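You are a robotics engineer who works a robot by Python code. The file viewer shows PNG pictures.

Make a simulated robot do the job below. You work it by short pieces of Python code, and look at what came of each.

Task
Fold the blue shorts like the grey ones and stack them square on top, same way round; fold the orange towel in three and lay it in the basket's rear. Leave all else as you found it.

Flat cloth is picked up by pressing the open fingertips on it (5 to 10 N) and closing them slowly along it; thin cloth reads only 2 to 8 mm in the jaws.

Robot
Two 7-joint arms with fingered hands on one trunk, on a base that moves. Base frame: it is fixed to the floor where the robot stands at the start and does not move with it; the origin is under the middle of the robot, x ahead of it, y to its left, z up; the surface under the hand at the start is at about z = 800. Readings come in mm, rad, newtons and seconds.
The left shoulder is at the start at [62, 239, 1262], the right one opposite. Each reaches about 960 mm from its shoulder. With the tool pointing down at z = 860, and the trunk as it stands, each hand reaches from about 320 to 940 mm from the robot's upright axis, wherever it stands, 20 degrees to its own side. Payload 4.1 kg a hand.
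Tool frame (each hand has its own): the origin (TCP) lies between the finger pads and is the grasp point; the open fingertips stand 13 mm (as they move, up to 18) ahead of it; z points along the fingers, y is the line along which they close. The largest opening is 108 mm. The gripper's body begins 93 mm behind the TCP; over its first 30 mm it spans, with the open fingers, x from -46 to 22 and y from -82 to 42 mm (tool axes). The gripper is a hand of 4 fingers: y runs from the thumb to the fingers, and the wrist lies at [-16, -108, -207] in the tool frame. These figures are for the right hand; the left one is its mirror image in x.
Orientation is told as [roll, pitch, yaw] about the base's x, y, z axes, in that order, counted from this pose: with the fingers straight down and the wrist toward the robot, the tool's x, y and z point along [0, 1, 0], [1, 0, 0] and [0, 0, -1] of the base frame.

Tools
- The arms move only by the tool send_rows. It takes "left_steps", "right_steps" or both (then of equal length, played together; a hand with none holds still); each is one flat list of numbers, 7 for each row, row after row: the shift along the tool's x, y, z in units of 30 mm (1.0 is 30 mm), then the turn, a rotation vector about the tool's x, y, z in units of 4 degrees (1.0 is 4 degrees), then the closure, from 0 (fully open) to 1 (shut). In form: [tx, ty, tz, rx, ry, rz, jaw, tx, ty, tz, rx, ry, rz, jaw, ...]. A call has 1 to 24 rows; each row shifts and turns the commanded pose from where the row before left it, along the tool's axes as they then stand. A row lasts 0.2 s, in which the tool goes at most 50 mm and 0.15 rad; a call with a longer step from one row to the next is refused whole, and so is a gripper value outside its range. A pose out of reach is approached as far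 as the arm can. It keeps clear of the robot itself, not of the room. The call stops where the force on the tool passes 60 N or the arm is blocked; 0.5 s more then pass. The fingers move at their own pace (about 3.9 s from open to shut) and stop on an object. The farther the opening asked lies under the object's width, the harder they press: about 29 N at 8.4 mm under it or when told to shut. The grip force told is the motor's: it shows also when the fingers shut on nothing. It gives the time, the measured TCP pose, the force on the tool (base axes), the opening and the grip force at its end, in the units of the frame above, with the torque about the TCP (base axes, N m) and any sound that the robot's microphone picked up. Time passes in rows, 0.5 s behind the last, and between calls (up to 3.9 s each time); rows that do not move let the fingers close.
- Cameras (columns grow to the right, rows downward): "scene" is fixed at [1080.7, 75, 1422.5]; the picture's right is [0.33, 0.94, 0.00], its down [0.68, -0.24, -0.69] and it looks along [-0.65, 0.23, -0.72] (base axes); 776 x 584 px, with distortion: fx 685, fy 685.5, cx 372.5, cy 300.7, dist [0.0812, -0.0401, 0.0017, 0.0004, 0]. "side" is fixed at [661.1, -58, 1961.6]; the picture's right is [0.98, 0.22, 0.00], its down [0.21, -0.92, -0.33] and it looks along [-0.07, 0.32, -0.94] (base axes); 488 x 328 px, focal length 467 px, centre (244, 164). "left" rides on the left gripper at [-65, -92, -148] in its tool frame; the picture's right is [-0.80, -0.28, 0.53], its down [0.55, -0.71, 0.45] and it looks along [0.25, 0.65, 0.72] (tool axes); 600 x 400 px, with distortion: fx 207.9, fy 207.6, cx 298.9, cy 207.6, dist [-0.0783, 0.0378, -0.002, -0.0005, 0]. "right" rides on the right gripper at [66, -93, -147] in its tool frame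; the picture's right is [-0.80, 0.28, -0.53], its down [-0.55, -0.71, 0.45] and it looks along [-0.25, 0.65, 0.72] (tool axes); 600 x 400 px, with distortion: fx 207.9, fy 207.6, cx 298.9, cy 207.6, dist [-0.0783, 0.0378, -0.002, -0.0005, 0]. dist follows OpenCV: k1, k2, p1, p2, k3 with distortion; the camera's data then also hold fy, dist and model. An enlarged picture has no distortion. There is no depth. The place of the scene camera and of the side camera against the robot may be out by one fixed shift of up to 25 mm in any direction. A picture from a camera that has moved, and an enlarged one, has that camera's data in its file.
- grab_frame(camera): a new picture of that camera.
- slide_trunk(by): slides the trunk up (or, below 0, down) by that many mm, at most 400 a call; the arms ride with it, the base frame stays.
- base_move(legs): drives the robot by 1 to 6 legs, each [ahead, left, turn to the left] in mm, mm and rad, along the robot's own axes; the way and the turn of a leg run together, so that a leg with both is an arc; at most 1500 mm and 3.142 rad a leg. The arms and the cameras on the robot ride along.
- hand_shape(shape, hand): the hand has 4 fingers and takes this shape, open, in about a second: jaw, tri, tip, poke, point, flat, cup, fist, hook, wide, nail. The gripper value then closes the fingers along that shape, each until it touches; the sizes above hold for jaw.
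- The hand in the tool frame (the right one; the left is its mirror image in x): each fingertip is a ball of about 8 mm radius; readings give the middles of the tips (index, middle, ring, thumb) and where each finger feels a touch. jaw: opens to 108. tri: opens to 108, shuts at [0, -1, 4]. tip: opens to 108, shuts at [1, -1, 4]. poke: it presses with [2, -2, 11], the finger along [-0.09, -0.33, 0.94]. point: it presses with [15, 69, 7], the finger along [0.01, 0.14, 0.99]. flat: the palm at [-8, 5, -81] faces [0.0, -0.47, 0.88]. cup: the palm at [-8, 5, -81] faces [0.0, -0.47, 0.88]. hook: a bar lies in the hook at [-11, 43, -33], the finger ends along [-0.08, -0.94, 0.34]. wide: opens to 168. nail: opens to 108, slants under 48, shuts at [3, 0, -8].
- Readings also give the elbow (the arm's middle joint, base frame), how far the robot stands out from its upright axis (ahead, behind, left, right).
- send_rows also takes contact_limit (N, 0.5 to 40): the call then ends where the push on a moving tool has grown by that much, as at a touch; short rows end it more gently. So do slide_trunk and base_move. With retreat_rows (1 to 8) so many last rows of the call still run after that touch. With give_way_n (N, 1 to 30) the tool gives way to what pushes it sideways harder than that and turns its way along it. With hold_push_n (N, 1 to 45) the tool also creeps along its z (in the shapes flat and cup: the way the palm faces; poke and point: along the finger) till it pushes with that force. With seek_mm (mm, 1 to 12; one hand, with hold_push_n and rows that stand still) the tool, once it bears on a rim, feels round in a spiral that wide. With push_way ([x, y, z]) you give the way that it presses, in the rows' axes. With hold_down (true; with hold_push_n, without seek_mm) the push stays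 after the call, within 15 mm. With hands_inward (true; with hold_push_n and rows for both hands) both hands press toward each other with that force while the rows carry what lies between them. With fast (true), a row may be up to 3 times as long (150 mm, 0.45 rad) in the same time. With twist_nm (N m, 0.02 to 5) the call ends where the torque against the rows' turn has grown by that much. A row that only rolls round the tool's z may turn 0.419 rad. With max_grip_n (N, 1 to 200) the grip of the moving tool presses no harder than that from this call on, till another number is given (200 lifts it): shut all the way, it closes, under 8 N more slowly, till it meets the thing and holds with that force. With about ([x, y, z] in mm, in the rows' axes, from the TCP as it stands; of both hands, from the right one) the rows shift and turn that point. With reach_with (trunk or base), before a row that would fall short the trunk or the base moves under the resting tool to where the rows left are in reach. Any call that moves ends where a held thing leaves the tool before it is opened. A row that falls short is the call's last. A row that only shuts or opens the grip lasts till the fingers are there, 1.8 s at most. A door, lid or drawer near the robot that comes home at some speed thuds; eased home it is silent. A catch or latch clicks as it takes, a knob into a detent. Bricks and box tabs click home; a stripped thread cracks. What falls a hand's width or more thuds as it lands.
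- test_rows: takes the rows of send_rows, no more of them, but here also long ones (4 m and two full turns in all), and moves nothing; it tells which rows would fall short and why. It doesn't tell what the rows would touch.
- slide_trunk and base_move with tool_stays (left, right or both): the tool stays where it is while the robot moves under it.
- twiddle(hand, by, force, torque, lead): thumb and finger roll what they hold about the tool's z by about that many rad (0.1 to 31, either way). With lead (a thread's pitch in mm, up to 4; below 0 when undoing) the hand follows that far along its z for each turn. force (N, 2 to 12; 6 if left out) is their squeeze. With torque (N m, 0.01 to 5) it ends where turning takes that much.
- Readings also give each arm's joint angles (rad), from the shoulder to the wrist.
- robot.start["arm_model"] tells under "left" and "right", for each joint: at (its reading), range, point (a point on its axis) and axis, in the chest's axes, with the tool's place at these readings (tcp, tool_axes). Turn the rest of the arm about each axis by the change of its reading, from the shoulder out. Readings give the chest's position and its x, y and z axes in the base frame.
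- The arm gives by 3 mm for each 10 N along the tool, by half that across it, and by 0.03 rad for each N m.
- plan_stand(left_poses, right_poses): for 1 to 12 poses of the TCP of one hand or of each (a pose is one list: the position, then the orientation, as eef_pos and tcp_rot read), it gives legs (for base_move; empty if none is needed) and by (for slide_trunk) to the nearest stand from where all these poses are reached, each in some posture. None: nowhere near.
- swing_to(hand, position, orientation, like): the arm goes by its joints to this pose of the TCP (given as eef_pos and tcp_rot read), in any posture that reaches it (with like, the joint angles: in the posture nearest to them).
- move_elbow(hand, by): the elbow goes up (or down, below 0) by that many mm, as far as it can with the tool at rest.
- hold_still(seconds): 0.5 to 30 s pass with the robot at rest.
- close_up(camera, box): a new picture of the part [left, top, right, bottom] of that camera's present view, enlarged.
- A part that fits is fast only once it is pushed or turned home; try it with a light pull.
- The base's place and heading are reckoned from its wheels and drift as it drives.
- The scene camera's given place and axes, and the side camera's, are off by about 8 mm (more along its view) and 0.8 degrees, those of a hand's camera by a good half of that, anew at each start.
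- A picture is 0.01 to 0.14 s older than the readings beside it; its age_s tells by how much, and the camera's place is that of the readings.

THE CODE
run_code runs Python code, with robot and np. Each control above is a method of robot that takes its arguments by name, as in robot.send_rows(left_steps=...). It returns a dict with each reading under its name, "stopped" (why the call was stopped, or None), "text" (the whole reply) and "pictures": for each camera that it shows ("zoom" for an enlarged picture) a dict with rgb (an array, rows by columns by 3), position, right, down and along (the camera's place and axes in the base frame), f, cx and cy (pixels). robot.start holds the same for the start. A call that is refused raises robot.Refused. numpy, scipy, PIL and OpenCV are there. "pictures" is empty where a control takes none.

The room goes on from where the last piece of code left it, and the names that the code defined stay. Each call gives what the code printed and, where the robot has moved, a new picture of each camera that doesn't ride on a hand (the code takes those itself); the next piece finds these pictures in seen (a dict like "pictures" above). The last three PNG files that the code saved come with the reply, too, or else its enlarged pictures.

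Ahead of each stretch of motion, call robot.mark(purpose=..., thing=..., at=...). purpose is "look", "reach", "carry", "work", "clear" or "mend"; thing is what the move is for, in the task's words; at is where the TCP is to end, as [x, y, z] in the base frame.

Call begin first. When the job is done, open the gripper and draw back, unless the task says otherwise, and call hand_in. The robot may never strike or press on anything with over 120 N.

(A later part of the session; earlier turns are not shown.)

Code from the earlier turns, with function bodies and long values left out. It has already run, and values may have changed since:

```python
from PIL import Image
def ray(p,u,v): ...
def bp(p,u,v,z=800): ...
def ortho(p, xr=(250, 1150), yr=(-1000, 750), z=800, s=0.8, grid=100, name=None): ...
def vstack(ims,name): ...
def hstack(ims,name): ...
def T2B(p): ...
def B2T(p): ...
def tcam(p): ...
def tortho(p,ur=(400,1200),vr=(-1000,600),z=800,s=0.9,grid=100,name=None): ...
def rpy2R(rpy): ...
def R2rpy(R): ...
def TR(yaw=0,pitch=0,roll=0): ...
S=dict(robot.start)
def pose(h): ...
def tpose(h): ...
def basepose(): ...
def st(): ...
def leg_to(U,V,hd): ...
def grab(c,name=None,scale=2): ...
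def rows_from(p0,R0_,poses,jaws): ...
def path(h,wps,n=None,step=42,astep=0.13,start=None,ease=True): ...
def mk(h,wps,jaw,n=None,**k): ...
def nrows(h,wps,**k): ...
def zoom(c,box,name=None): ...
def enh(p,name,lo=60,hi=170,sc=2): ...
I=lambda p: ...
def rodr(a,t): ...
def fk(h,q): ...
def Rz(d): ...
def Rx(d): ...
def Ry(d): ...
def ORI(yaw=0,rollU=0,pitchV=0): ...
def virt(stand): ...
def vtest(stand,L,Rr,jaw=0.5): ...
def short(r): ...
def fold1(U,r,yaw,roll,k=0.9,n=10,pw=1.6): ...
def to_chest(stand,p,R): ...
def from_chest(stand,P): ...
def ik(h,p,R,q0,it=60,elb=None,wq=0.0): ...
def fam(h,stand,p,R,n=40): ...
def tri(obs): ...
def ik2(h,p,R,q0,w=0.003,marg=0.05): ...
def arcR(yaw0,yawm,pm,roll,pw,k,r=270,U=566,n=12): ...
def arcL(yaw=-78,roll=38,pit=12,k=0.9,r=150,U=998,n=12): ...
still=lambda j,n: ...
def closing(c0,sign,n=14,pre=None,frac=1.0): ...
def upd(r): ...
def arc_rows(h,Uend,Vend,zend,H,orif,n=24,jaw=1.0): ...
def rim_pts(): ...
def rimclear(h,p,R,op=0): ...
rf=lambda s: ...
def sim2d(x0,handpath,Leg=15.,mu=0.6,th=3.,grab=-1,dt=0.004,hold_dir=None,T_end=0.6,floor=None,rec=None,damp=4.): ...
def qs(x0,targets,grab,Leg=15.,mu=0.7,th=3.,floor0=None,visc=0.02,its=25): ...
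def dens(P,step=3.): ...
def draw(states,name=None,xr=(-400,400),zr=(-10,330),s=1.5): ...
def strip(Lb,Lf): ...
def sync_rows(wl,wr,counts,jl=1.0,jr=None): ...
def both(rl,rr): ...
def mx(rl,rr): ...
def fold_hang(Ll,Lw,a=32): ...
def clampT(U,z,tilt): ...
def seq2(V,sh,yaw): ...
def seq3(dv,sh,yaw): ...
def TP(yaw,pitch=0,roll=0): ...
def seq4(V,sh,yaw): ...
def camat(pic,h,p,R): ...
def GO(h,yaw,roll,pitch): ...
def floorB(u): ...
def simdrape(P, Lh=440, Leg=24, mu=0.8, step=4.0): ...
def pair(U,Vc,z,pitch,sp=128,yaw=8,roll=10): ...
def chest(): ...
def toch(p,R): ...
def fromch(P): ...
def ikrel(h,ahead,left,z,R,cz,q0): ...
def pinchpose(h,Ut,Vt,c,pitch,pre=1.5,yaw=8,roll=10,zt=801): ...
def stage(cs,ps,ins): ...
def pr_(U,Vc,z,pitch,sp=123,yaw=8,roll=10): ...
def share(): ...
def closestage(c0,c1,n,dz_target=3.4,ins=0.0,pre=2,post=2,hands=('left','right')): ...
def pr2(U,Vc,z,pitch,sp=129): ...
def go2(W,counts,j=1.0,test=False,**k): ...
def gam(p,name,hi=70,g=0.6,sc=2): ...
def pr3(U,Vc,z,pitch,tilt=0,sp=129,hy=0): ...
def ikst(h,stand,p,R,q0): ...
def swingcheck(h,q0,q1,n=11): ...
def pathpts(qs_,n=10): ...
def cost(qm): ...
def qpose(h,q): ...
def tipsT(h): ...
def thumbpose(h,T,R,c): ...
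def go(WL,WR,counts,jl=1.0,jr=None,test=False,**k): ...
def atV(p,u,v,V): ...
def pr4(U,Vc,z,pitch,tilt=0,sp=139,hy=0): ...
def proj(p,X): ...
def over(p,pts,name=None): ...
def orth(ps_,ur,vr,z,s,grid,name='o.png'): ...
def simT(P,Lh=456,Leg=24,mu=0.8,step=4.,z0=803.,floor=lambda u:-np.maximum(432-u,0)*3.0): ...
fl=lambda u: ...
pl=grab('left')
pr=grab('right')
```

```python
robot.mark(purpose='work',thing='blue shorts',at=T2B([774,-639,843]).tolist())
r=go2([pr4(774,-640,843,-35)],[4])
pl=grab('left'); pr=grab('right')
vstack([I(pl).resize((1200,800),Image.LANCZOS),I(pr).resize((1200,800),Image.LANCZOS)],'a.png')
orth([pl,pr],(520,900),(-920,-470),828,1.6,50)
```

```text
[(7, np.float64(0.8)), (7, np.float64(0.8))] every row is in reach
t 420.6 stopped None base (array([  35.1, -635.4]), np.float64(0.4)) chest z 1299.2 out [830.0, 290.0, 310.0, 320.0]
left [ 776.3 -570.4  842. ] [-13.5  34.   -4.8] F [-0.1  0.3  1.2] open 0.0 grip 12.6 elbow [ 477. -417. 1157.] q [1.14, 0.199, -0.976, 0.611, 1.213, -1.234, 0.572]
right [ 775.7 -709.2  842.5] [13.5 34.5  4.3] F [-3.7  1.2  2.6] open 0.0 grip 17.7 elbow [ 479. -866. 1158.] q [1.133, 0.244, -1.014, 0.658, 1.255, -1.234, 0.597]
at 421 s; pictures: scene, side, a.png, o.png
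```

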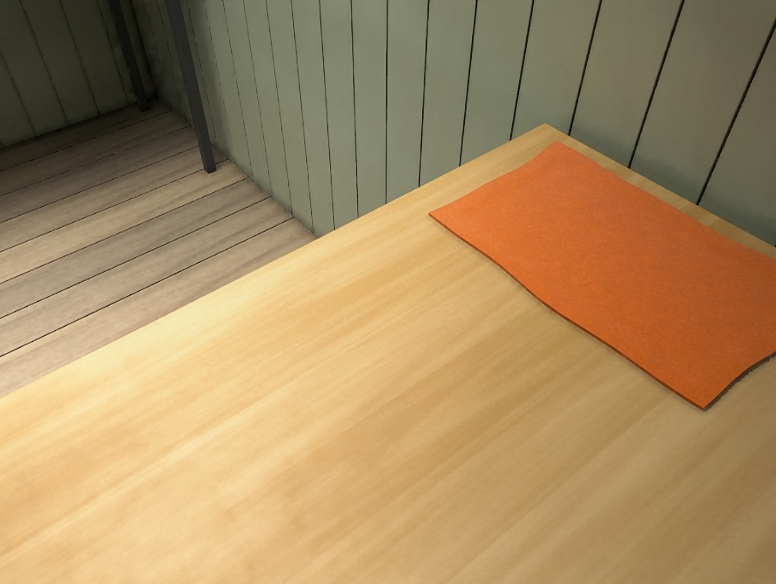

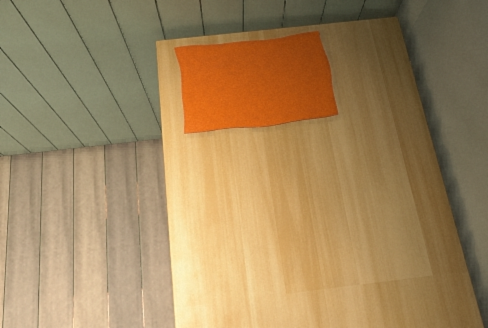

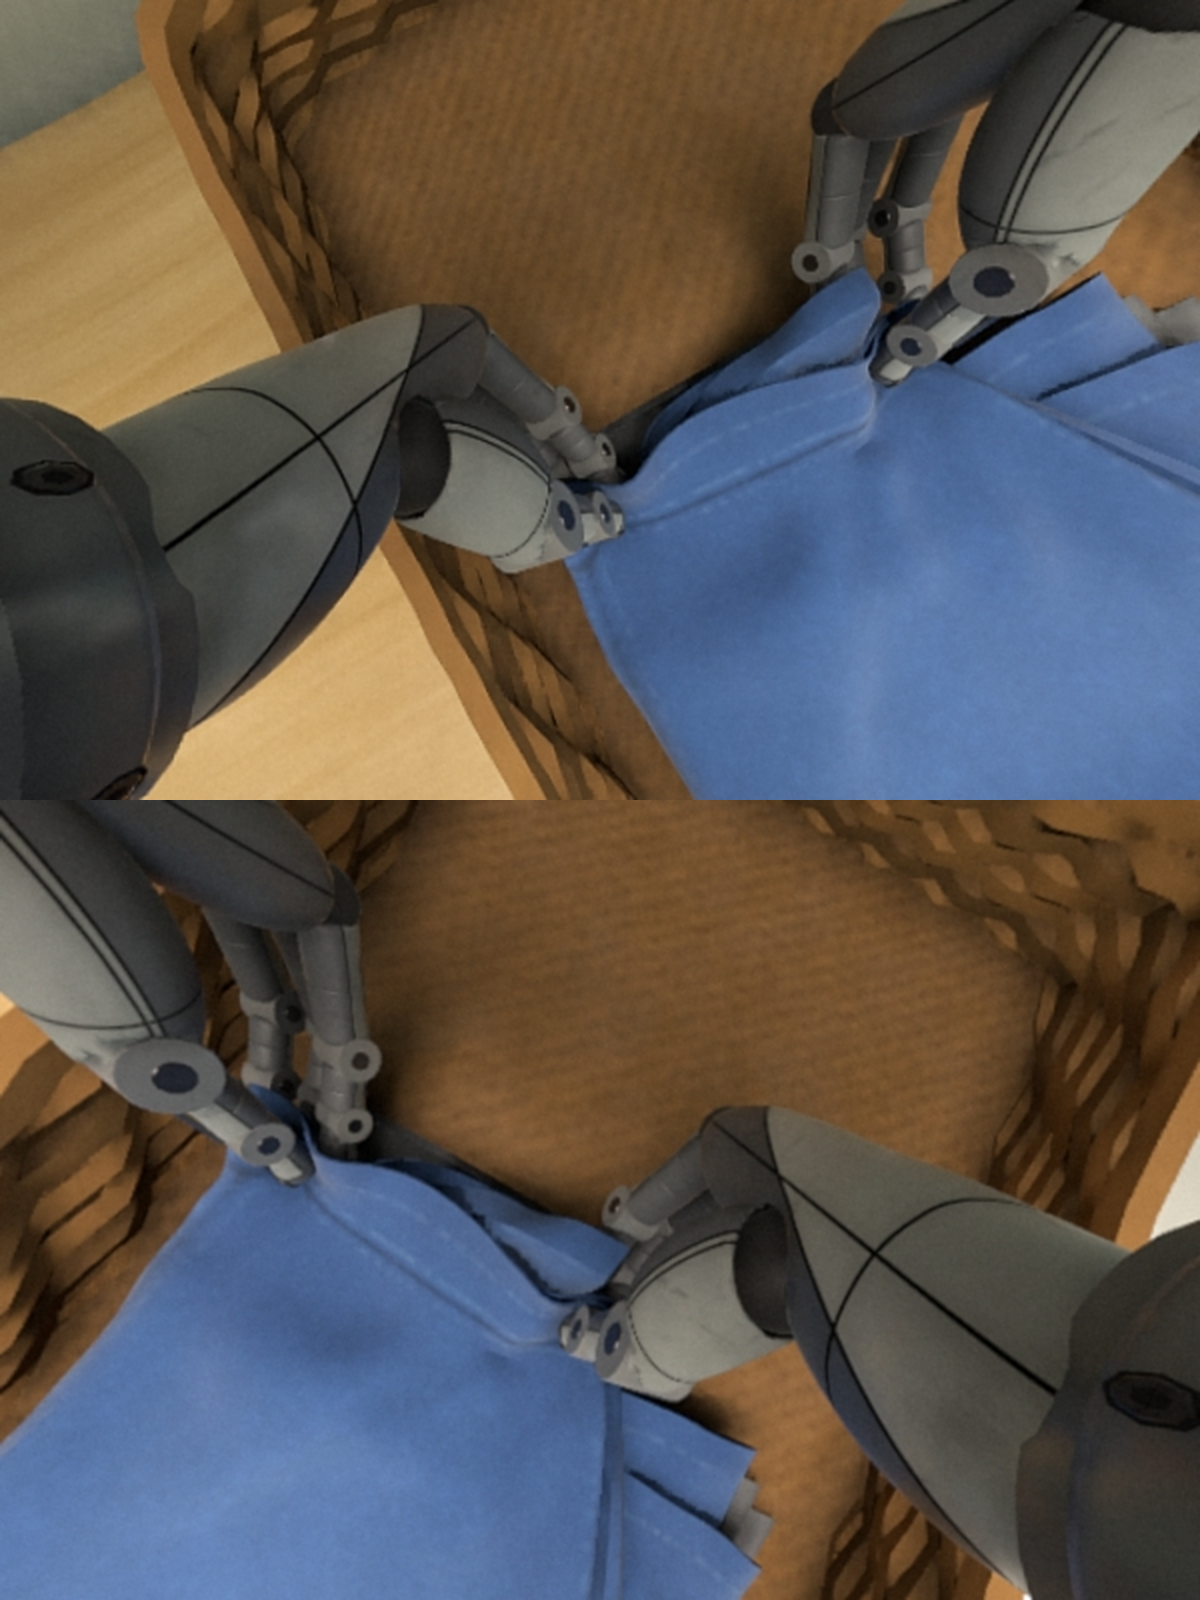

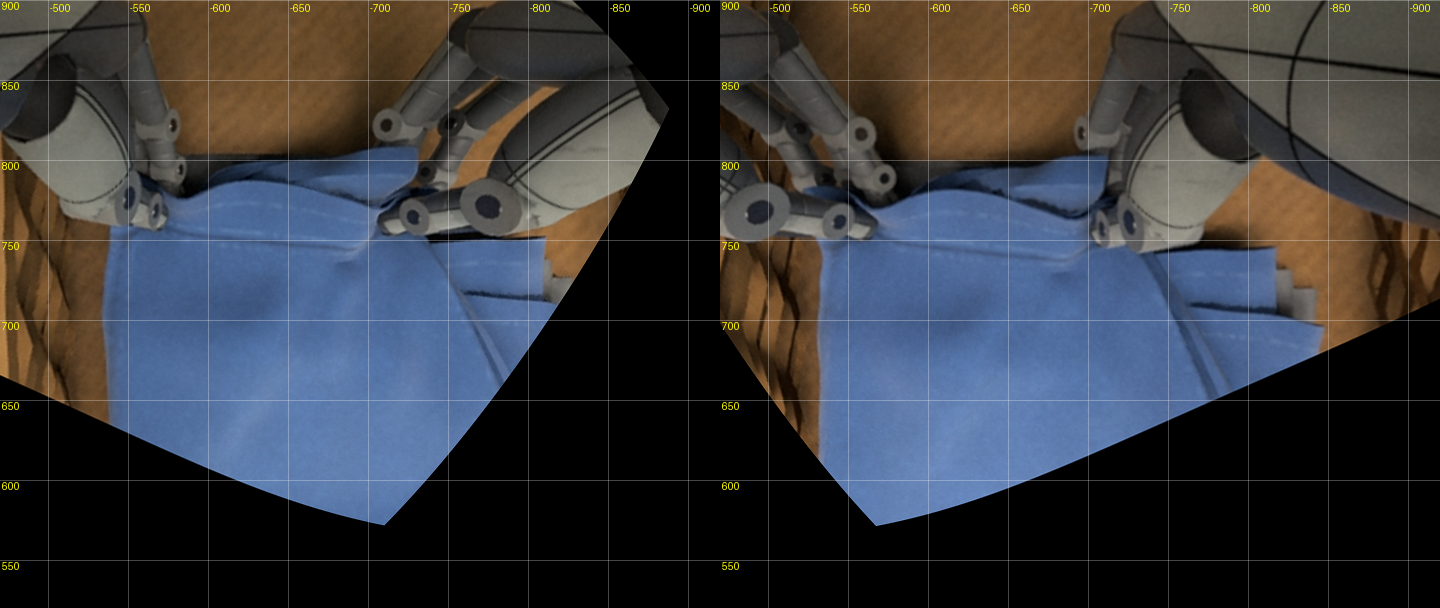

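```python
robot.mark(purpose='clear',thing='blue shorts',at=T2B([790,-640,965]).tolist())
r=go2([pr4(787,-640,852,-33),pr4(809,-640,890,-22),pr4(790,-640,965,-15)],[6,5,4],j=[1,0.72,0.66,0.66])
pl=grab('left'); pr=grab('right')
vstack([I(pl).resize((1200,800),Image.LANCZOS),I(pr).resize((1200,800),Image.LANCZOS)],'a.png')
orth([pl,pr],(470,900),(-920,-470),826,1.6,50)
```

```text
[(24, np.float64(2.2)), (24, np.float64(2.2))] every row is in reach
t 424.1 stopped None base (array([  35.1, -635.4]), np.float64(0.4)) chest z 1299.5 out [820.0, 290.0, 420.0, 440.0]
left [ 787.5 -569.7  965.6] [-12.   14.3  -3.6] F [ 0.5  1.  -2. ] open 34.7 grip 0.0 elbow [ 463. -295. 1160.] q [1.047, 0.506, -0.951, 1.388, 0.915, -1.269, 0.997]
right [ 787.5 -710.8  965.7] [12.  13.9  4.1] F [-1.7 -0.4  1.2] open 36.3 grip 0.1 elbow [ 462. -989. 1169.] q [1.054, 0.559, -0.991, 1.417, 0.948, -1.232, 1.005]
at 424 s; pictures: scene, side, a.png, o.png
```

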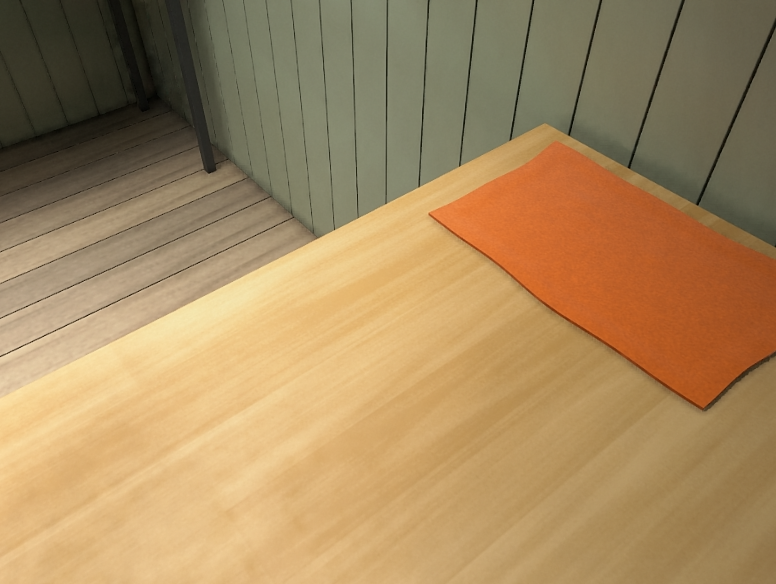

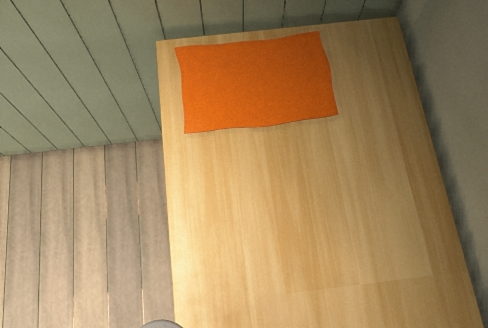

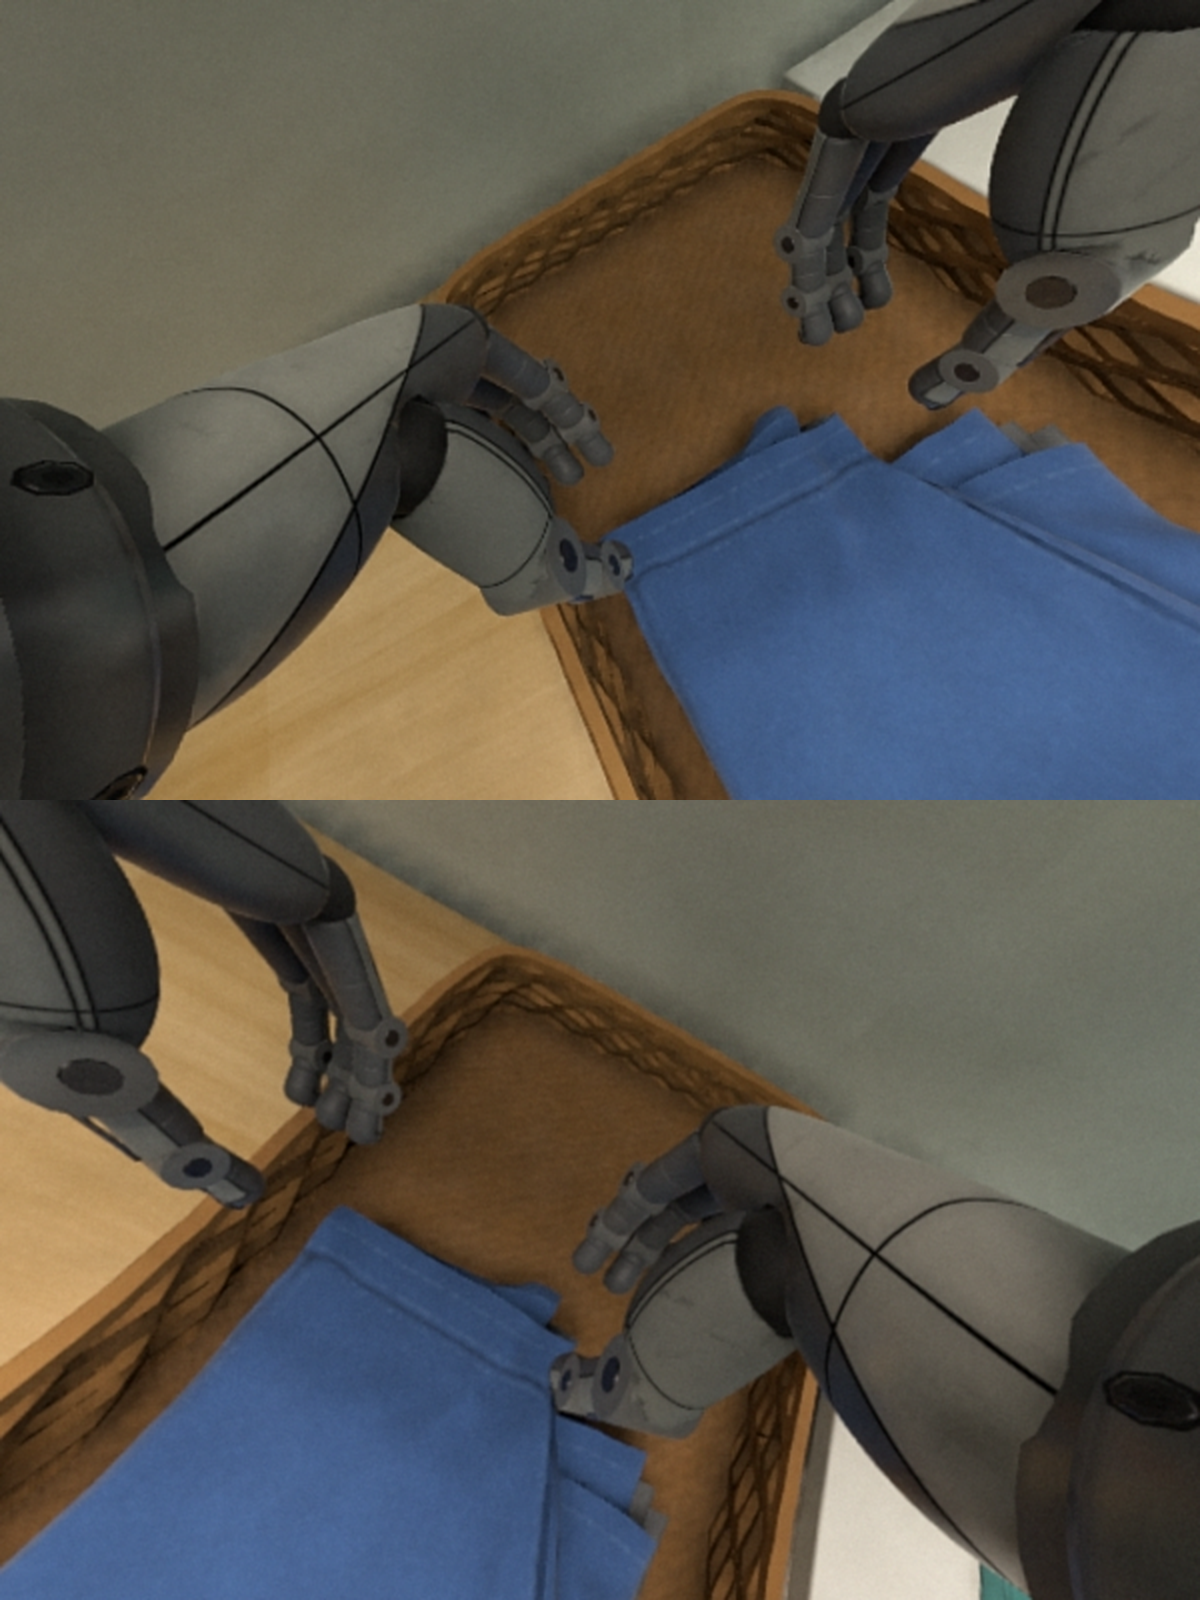

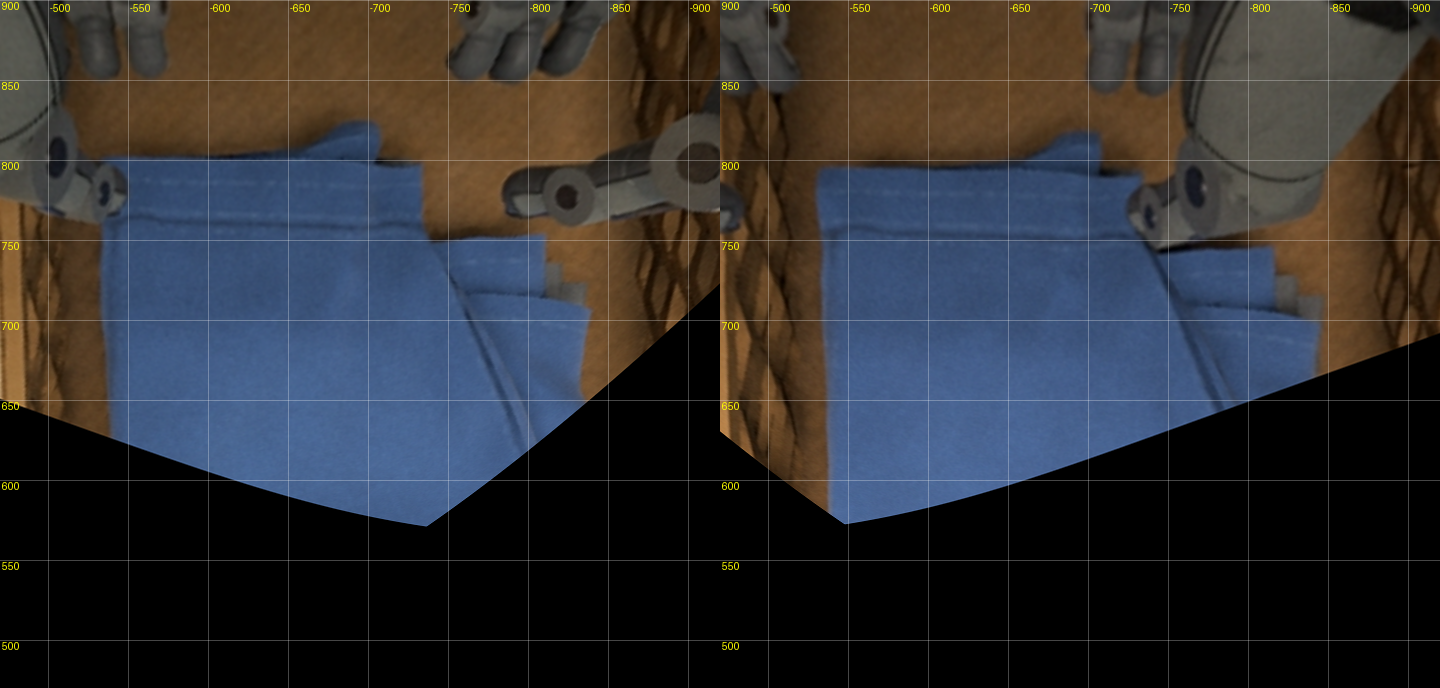

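```python
for j in robot.start['arm_model']['left']['joints'] if 'joints' in robot.start['arm_model']['left'] else [robot.start['arm_model']['left']]: print(j)
print([k for k in S.keys()])
ps=grab('scene'); pd=grab('side')
orth([ps,pd],(400,1000),(150,620),803,1.5,50)
```

```text
{'at': [-0.36739, 0.76829, 0.43127, 2.31867, 0.8608, -1.37532, 0.17296], 'range': [[-1.15192, 2.96706], [-0.40143, 2.56563], [-2.56563, 2.56563], [0.03491, 2.51327], [-2.86234, 2.86234], [-2.00713, 2.00713], [-3.00197, 3.00197]], 'point': [[66.4, 163.3, 0.8], [58.5, 236.5, 2.3], [21.9, 314.4, -73.7], [-34.6, 508.9, -252.1], [71.5, 515.5, -222.8], [279.7, 542.1, -119.8], [312.9, 542.2, -163.7]], 'axis': [[0.0009, -0.9548, -0.2973], [0.9342, 0.1068, -0.3403], [0.3187, -0.6785, 0.6618], [0.245, -0.6156, -0.749], [-0.888, 0.1676, -0.4281], [-0.1353, -0.9852, -0.1049], [-0.6035, -0.002, 0.7974]], 'slides': [False, False, False, False, False, False, False], 'tcp': [388.4, 526.4, -326.6], 'tool_axes': [[-0.0019, 1.0, 0.0011], [1.0, 0.0019, 0.0021], [0.0021, 0.0011, -1.0]]}
['stopped', 'text', 'clock', 'left_eef_pos', 'left_tcp_rot', 'left_force', 'left_torque', 'left_opening', 'left_grasp_force', 'left_shape', 'left_fingertips', 'left_joint angles', 'left_elbow', 'right_eef_pos', 'right_tcp_rot', 'right_force', 'right_torque', 'right_opening', 'right_grasp_force', 'right_shape', 'right_fingertips', 'right_joint angles', 'right_elbow', 'trunk travel left (down, up)', 'robot x, y, heading', 'stands out', 'chest position', 'chest axes', 'pictures', 'arm_model', "right joints allow a turn about the tool's z of", "left joints allow a turn about the tool's z of", 'left_mean force', 'left_touch', 'right_mean force', 'right_touch']
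at 424 s; pictures: o.png
```

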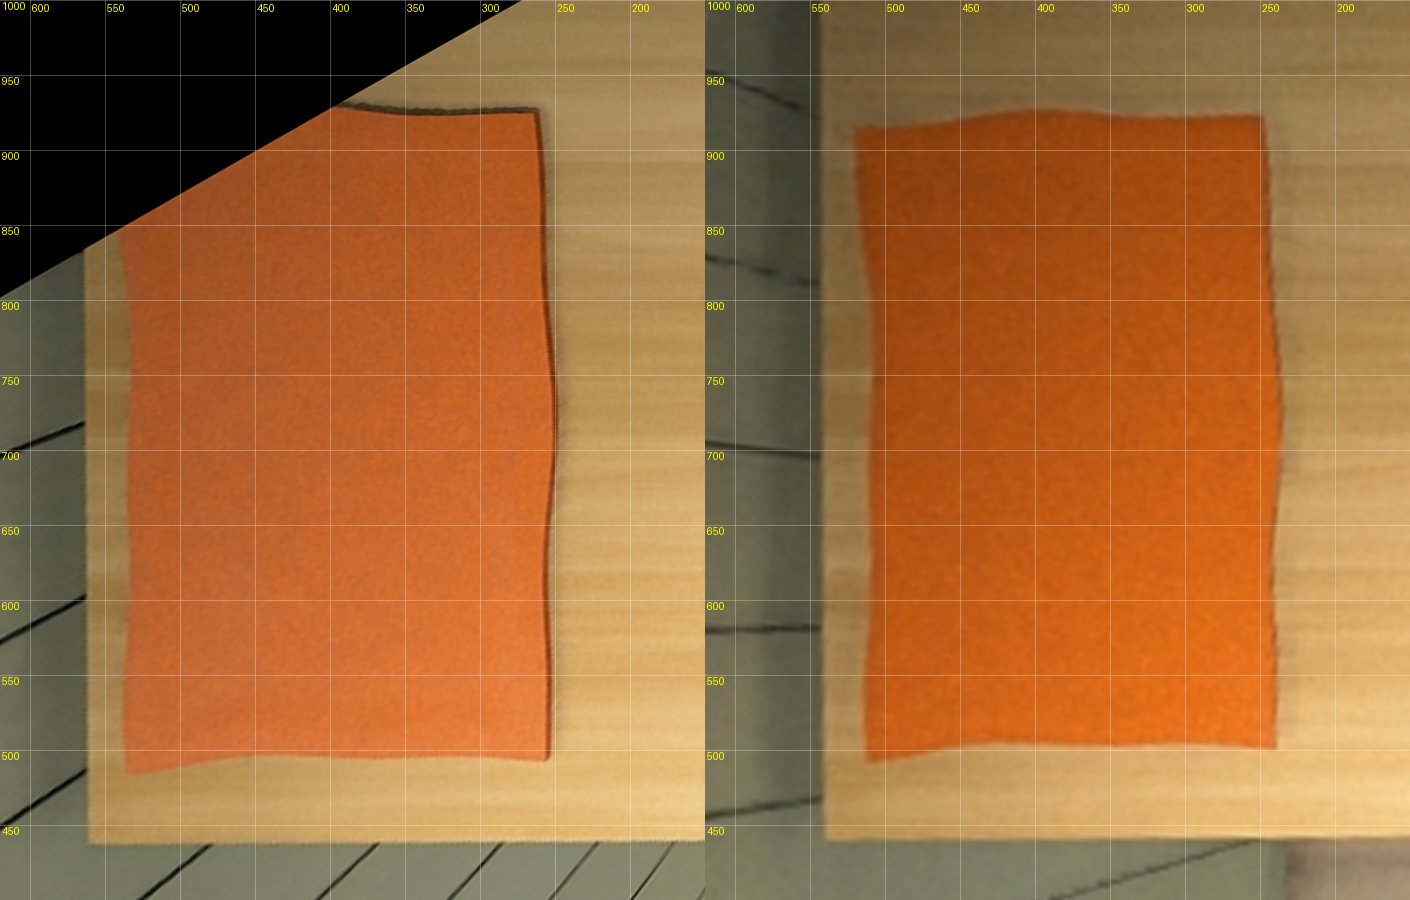

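```python
robot.mark(purpose='clear',thing='blue shorts',at=T2B([640,-520,1000]).tolist())
WL=[([640,-520,1000],GO('left',4,8,-20))]; WR=[([640,-800,1000],GO('right',4,8,-20))]
r=go(WL,WR,[8],jl=[0.66,0.25],jr=[0.66,0.4])
pl=grab('left'); pr=grab('right')
vstack([I(pl).resize((1200,800),Image.LANCZOS),I(pr).resize((1200,800),Image.LANCZOS)],'a.png')
orth([pl,pr],(440,900),(-920,-470),826,1.6,50)
```

```text
[(20, np.float64(0.7)), (22, np.float64(0.8))] every row is in reach
t 426.8 stopped None base (array([  35.1, -635.4]), np.float64(0.4)) chest z 1299.4 out [690.0, 290.0, 520.0, 560.0]
left [ 639.2 -520.  1001. ] [-9.7 19.4 -4.6] F [-1.1 -1.  -1.9] open 81.5 grip 0.1 elbow [ 410. -193. 1156.] q [0.897, 0.766, -0.897, 1.998, 0.979, -1.529, 1.22]
right [ 640.9 -799.9 1000. ] [ 9.5 19.5  4.2] F [-1.3 -0.5  0.9] open 65.3 grip 0.0 elbow [  391. -1117.  1183.] q [0.888, 0.911, -0.918, 2.019, 1.045, -1.433, 1.178]
at 427 s; pictures: scene, side, a.png, o.png
```

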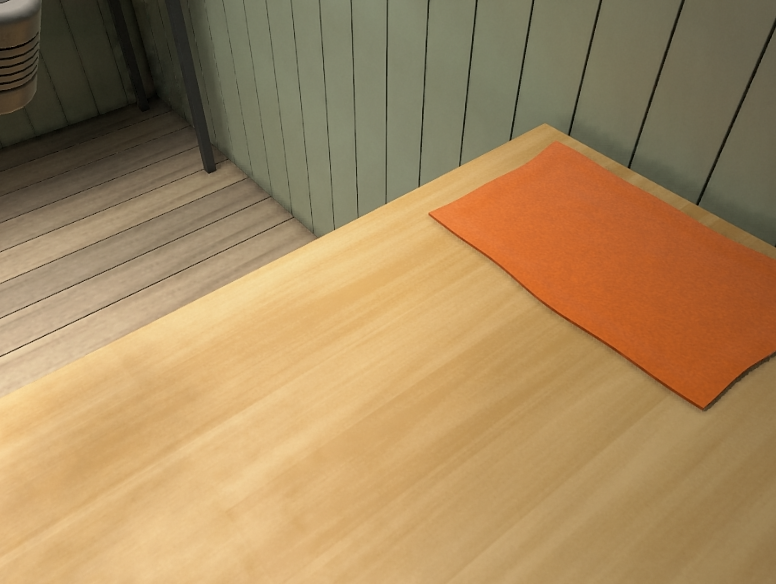

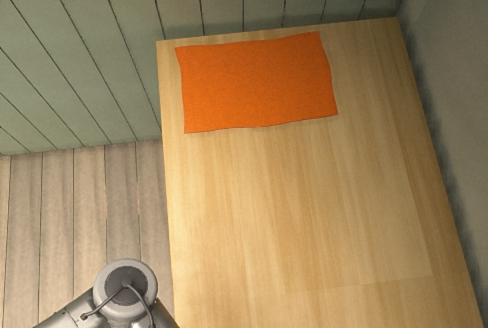

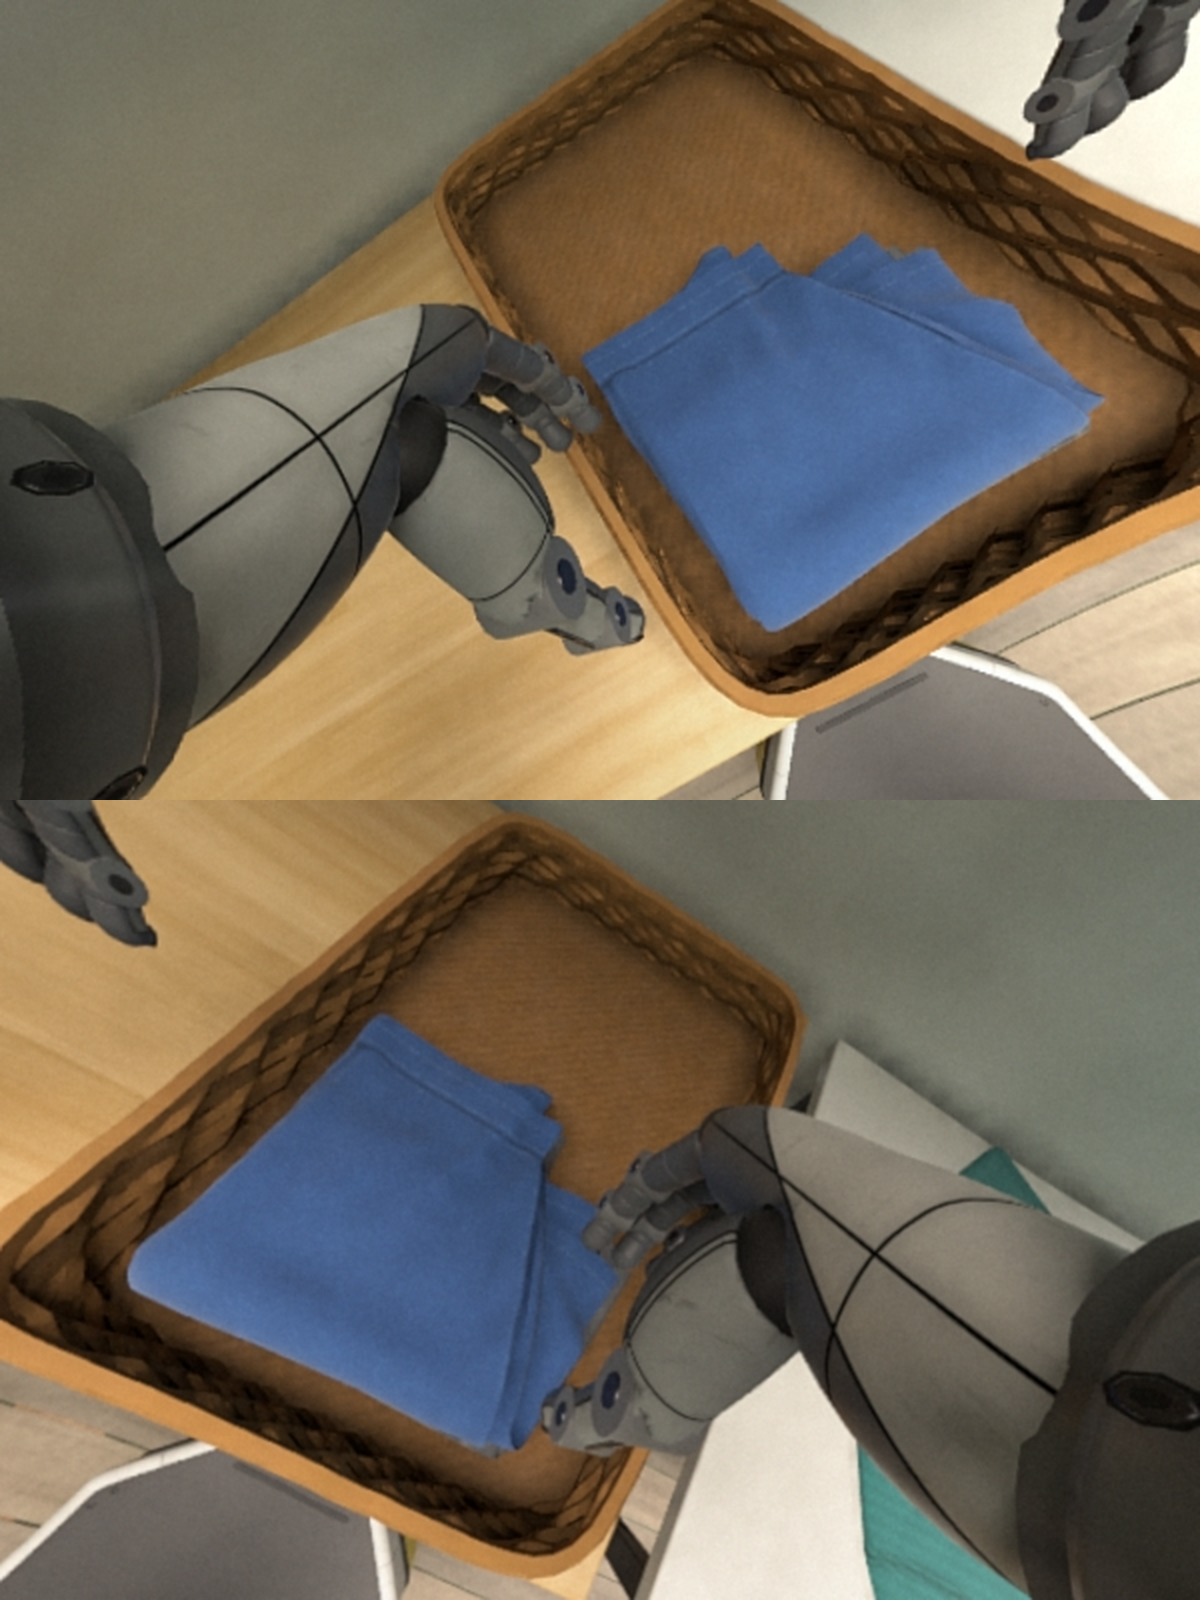

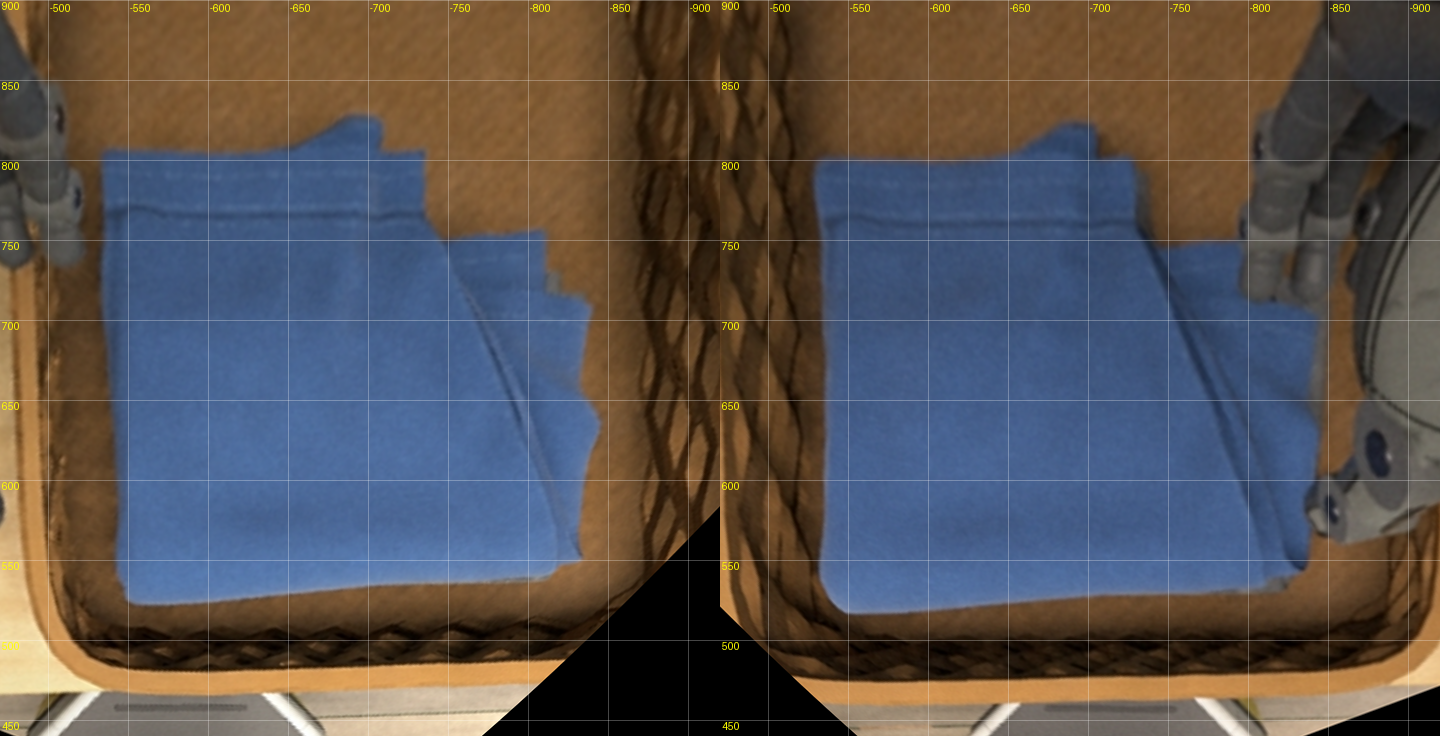

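```python
def zbox(p,X,w=90,h=60):
    u,v=proj(p,T2B(X)); return [int(u-w/2),int(v-h/2),int(u+w/2),int(v+h/2)]
z1=zoom('left',zbox(pl,[790,-710,826])); z2=zoom('right',zbox(pr,[790,-710,826]))
z3=zoom('left',zbox(pl,[600,-810,826],135,90)); z4=zoom('right',zbox(pr,[600,-810,826],135,90))
hstack([I(z1),I(z2)],'b1.png'); hstack([I(z3),I(z4)],'b2.png')
vstack([Image.open('b1.png'),Image.open('b2.png')],'b.png')
import os; os.remove('b1.png'); os.remove('b2.png')
orth([pl,pr],(480,860),(-880,-500),845,1.8,50)
```

```text
at 427 s; pictures: b.png, o.png
```

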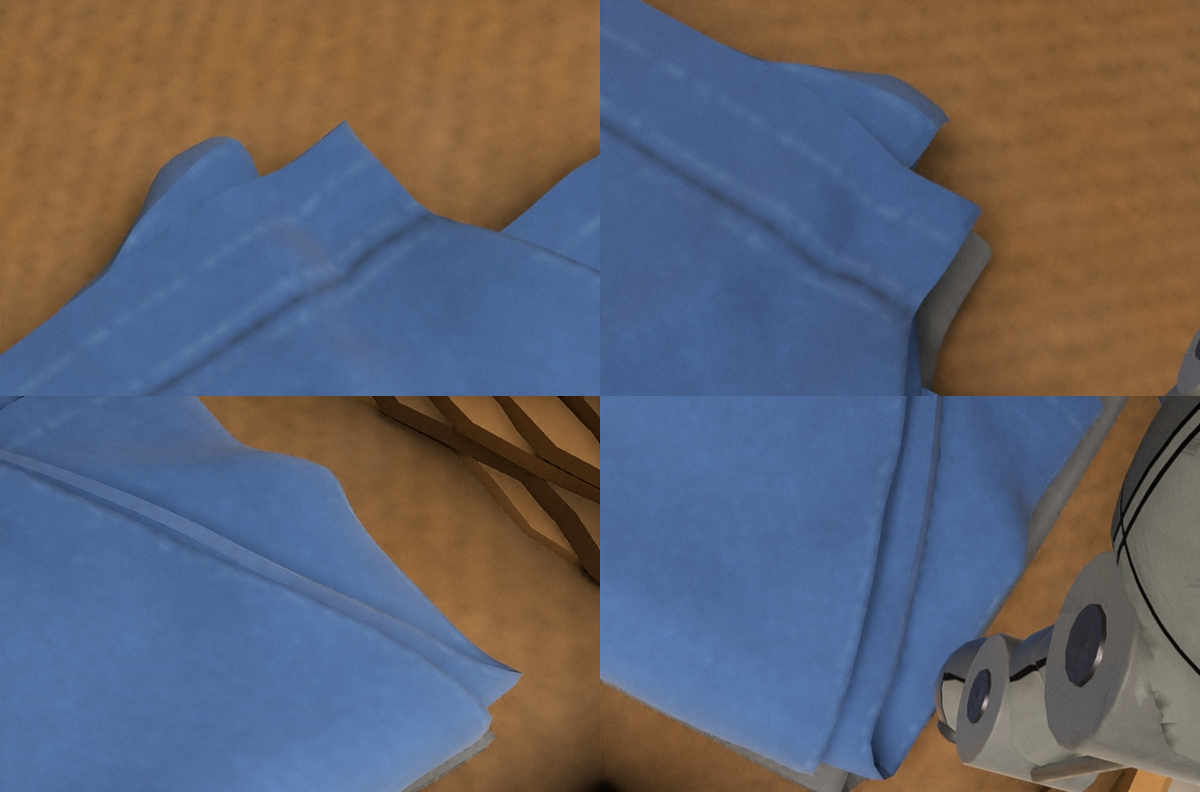

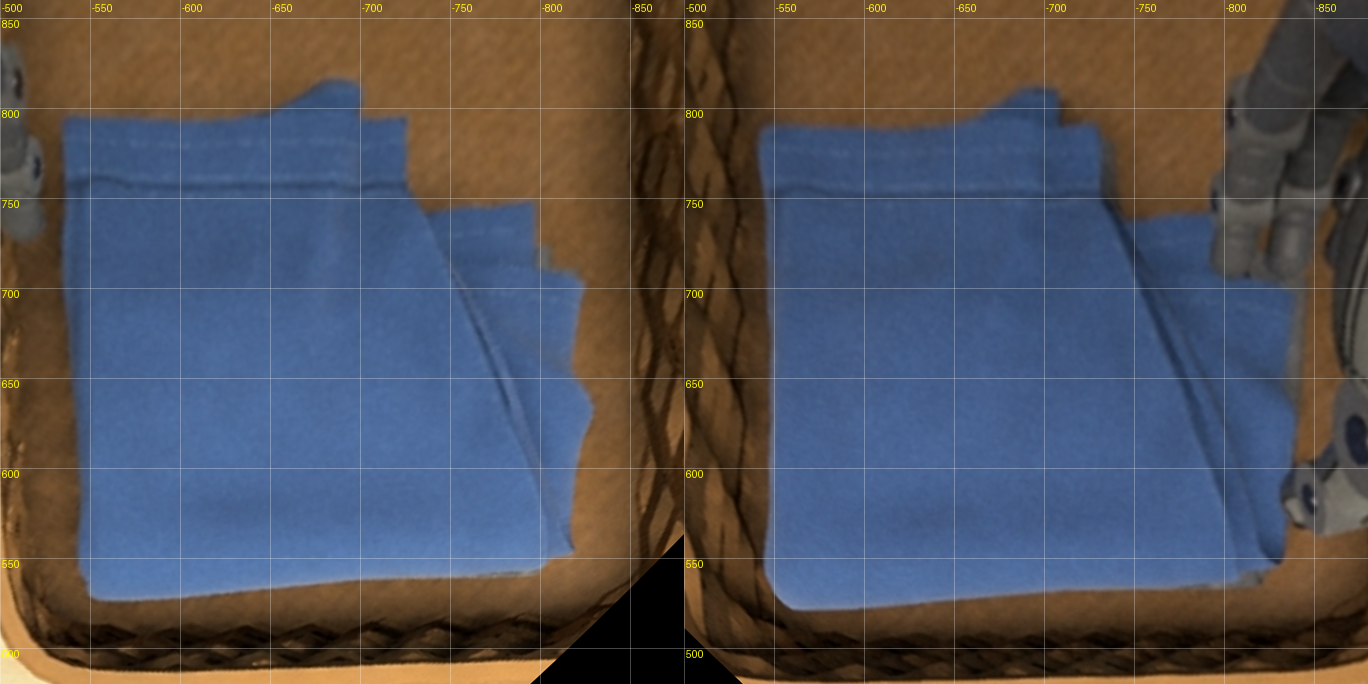

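```python
def shifted(p,d):
    q=dict(p); q['position']=np.array(p['position'])+T2B(d); return q
for sh in (0,3):
    L=lambda p:shifted(p,[-sh,-sh,0]); Rr=lambda p:shifted(p,[sh,sh,0])
    print('sh',sh)
    print('waist top corner',tri([(L(z1),345,122),(Rr(z2),378,208)]))
    print('lower corner',tri([(L(z1),246,146),(Rr(z2),348,121)]))
    print('band seam end',tri([(L(z1),432,213),(Rr(z2),314,316)]))
    print('leg wave',tri([(L(z3),328,72),(Rr(z4),428,164)]))
    print('fold corner inner',tri([(L(z3),521,276),(Rr(z4),290,378)]))
    print('waist left corner',tri([(L(pl),583/2,357/2),(Rr(pr),381/2,(1014-800)/2)]))
    print('fold left corner',tri([(L(pl),768/2,630/2),(Rr(pr),130/2,(1280-800)/2)]))
z5=zoom('left',zbox(pl,[560,-560,836],135,90)); z6=zoom('right',zbox(pr,[560,-560,836],135,90))
hstack([I(z5),I(z6)],'b.png')
```

```text
sh 0
waist top corner (array([ 796.5, -730. ,  837.4]), [1.3, 1.3])
lower corner (array([ 815.1, -708.4,  831.5]), [1.9, 1.9])
band seam end (array([ 759. , -731.7,  834.1]), [1.5, 1.5])
leg wave (array([ 633.4, -846.9,  824.1]), [1.1, 1.1])
fold corner inner (array([ 546.8, -837.6,  822.5]), [2.5, 2.5])
waist left corner (array([ 795.3, -537.5,  835.3]), [2.1, 2.1])
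fold left corner (array([ 524.4, -550.2,  833.5]), [2.1, 2.1])
sh 3
waist top corner (array([ 790.3, -728.2,  848.1]), [1.3, 1.3])
lower corner (array([ 808.3, -707.2,  842.5]), [4.4, 4.4])
band seam end (array([ 754.1, -729.8,  844.9]), [1.3, 1.3])
leg wave (array([ 632.4, -841.3,  834.8]), [1.9, 1.9])
fold corner inner (array([ 548.2, -832.8,  831.7]), [0.6, 0.6])
waist left corner (array([ 790.6, -540.8,  843.6]), [0.6, 0.6])
fold left corner (array([ 526.7, -553.3,  844. ]), [1.0, 1.0])
at 427 s; pictures: b.png
```

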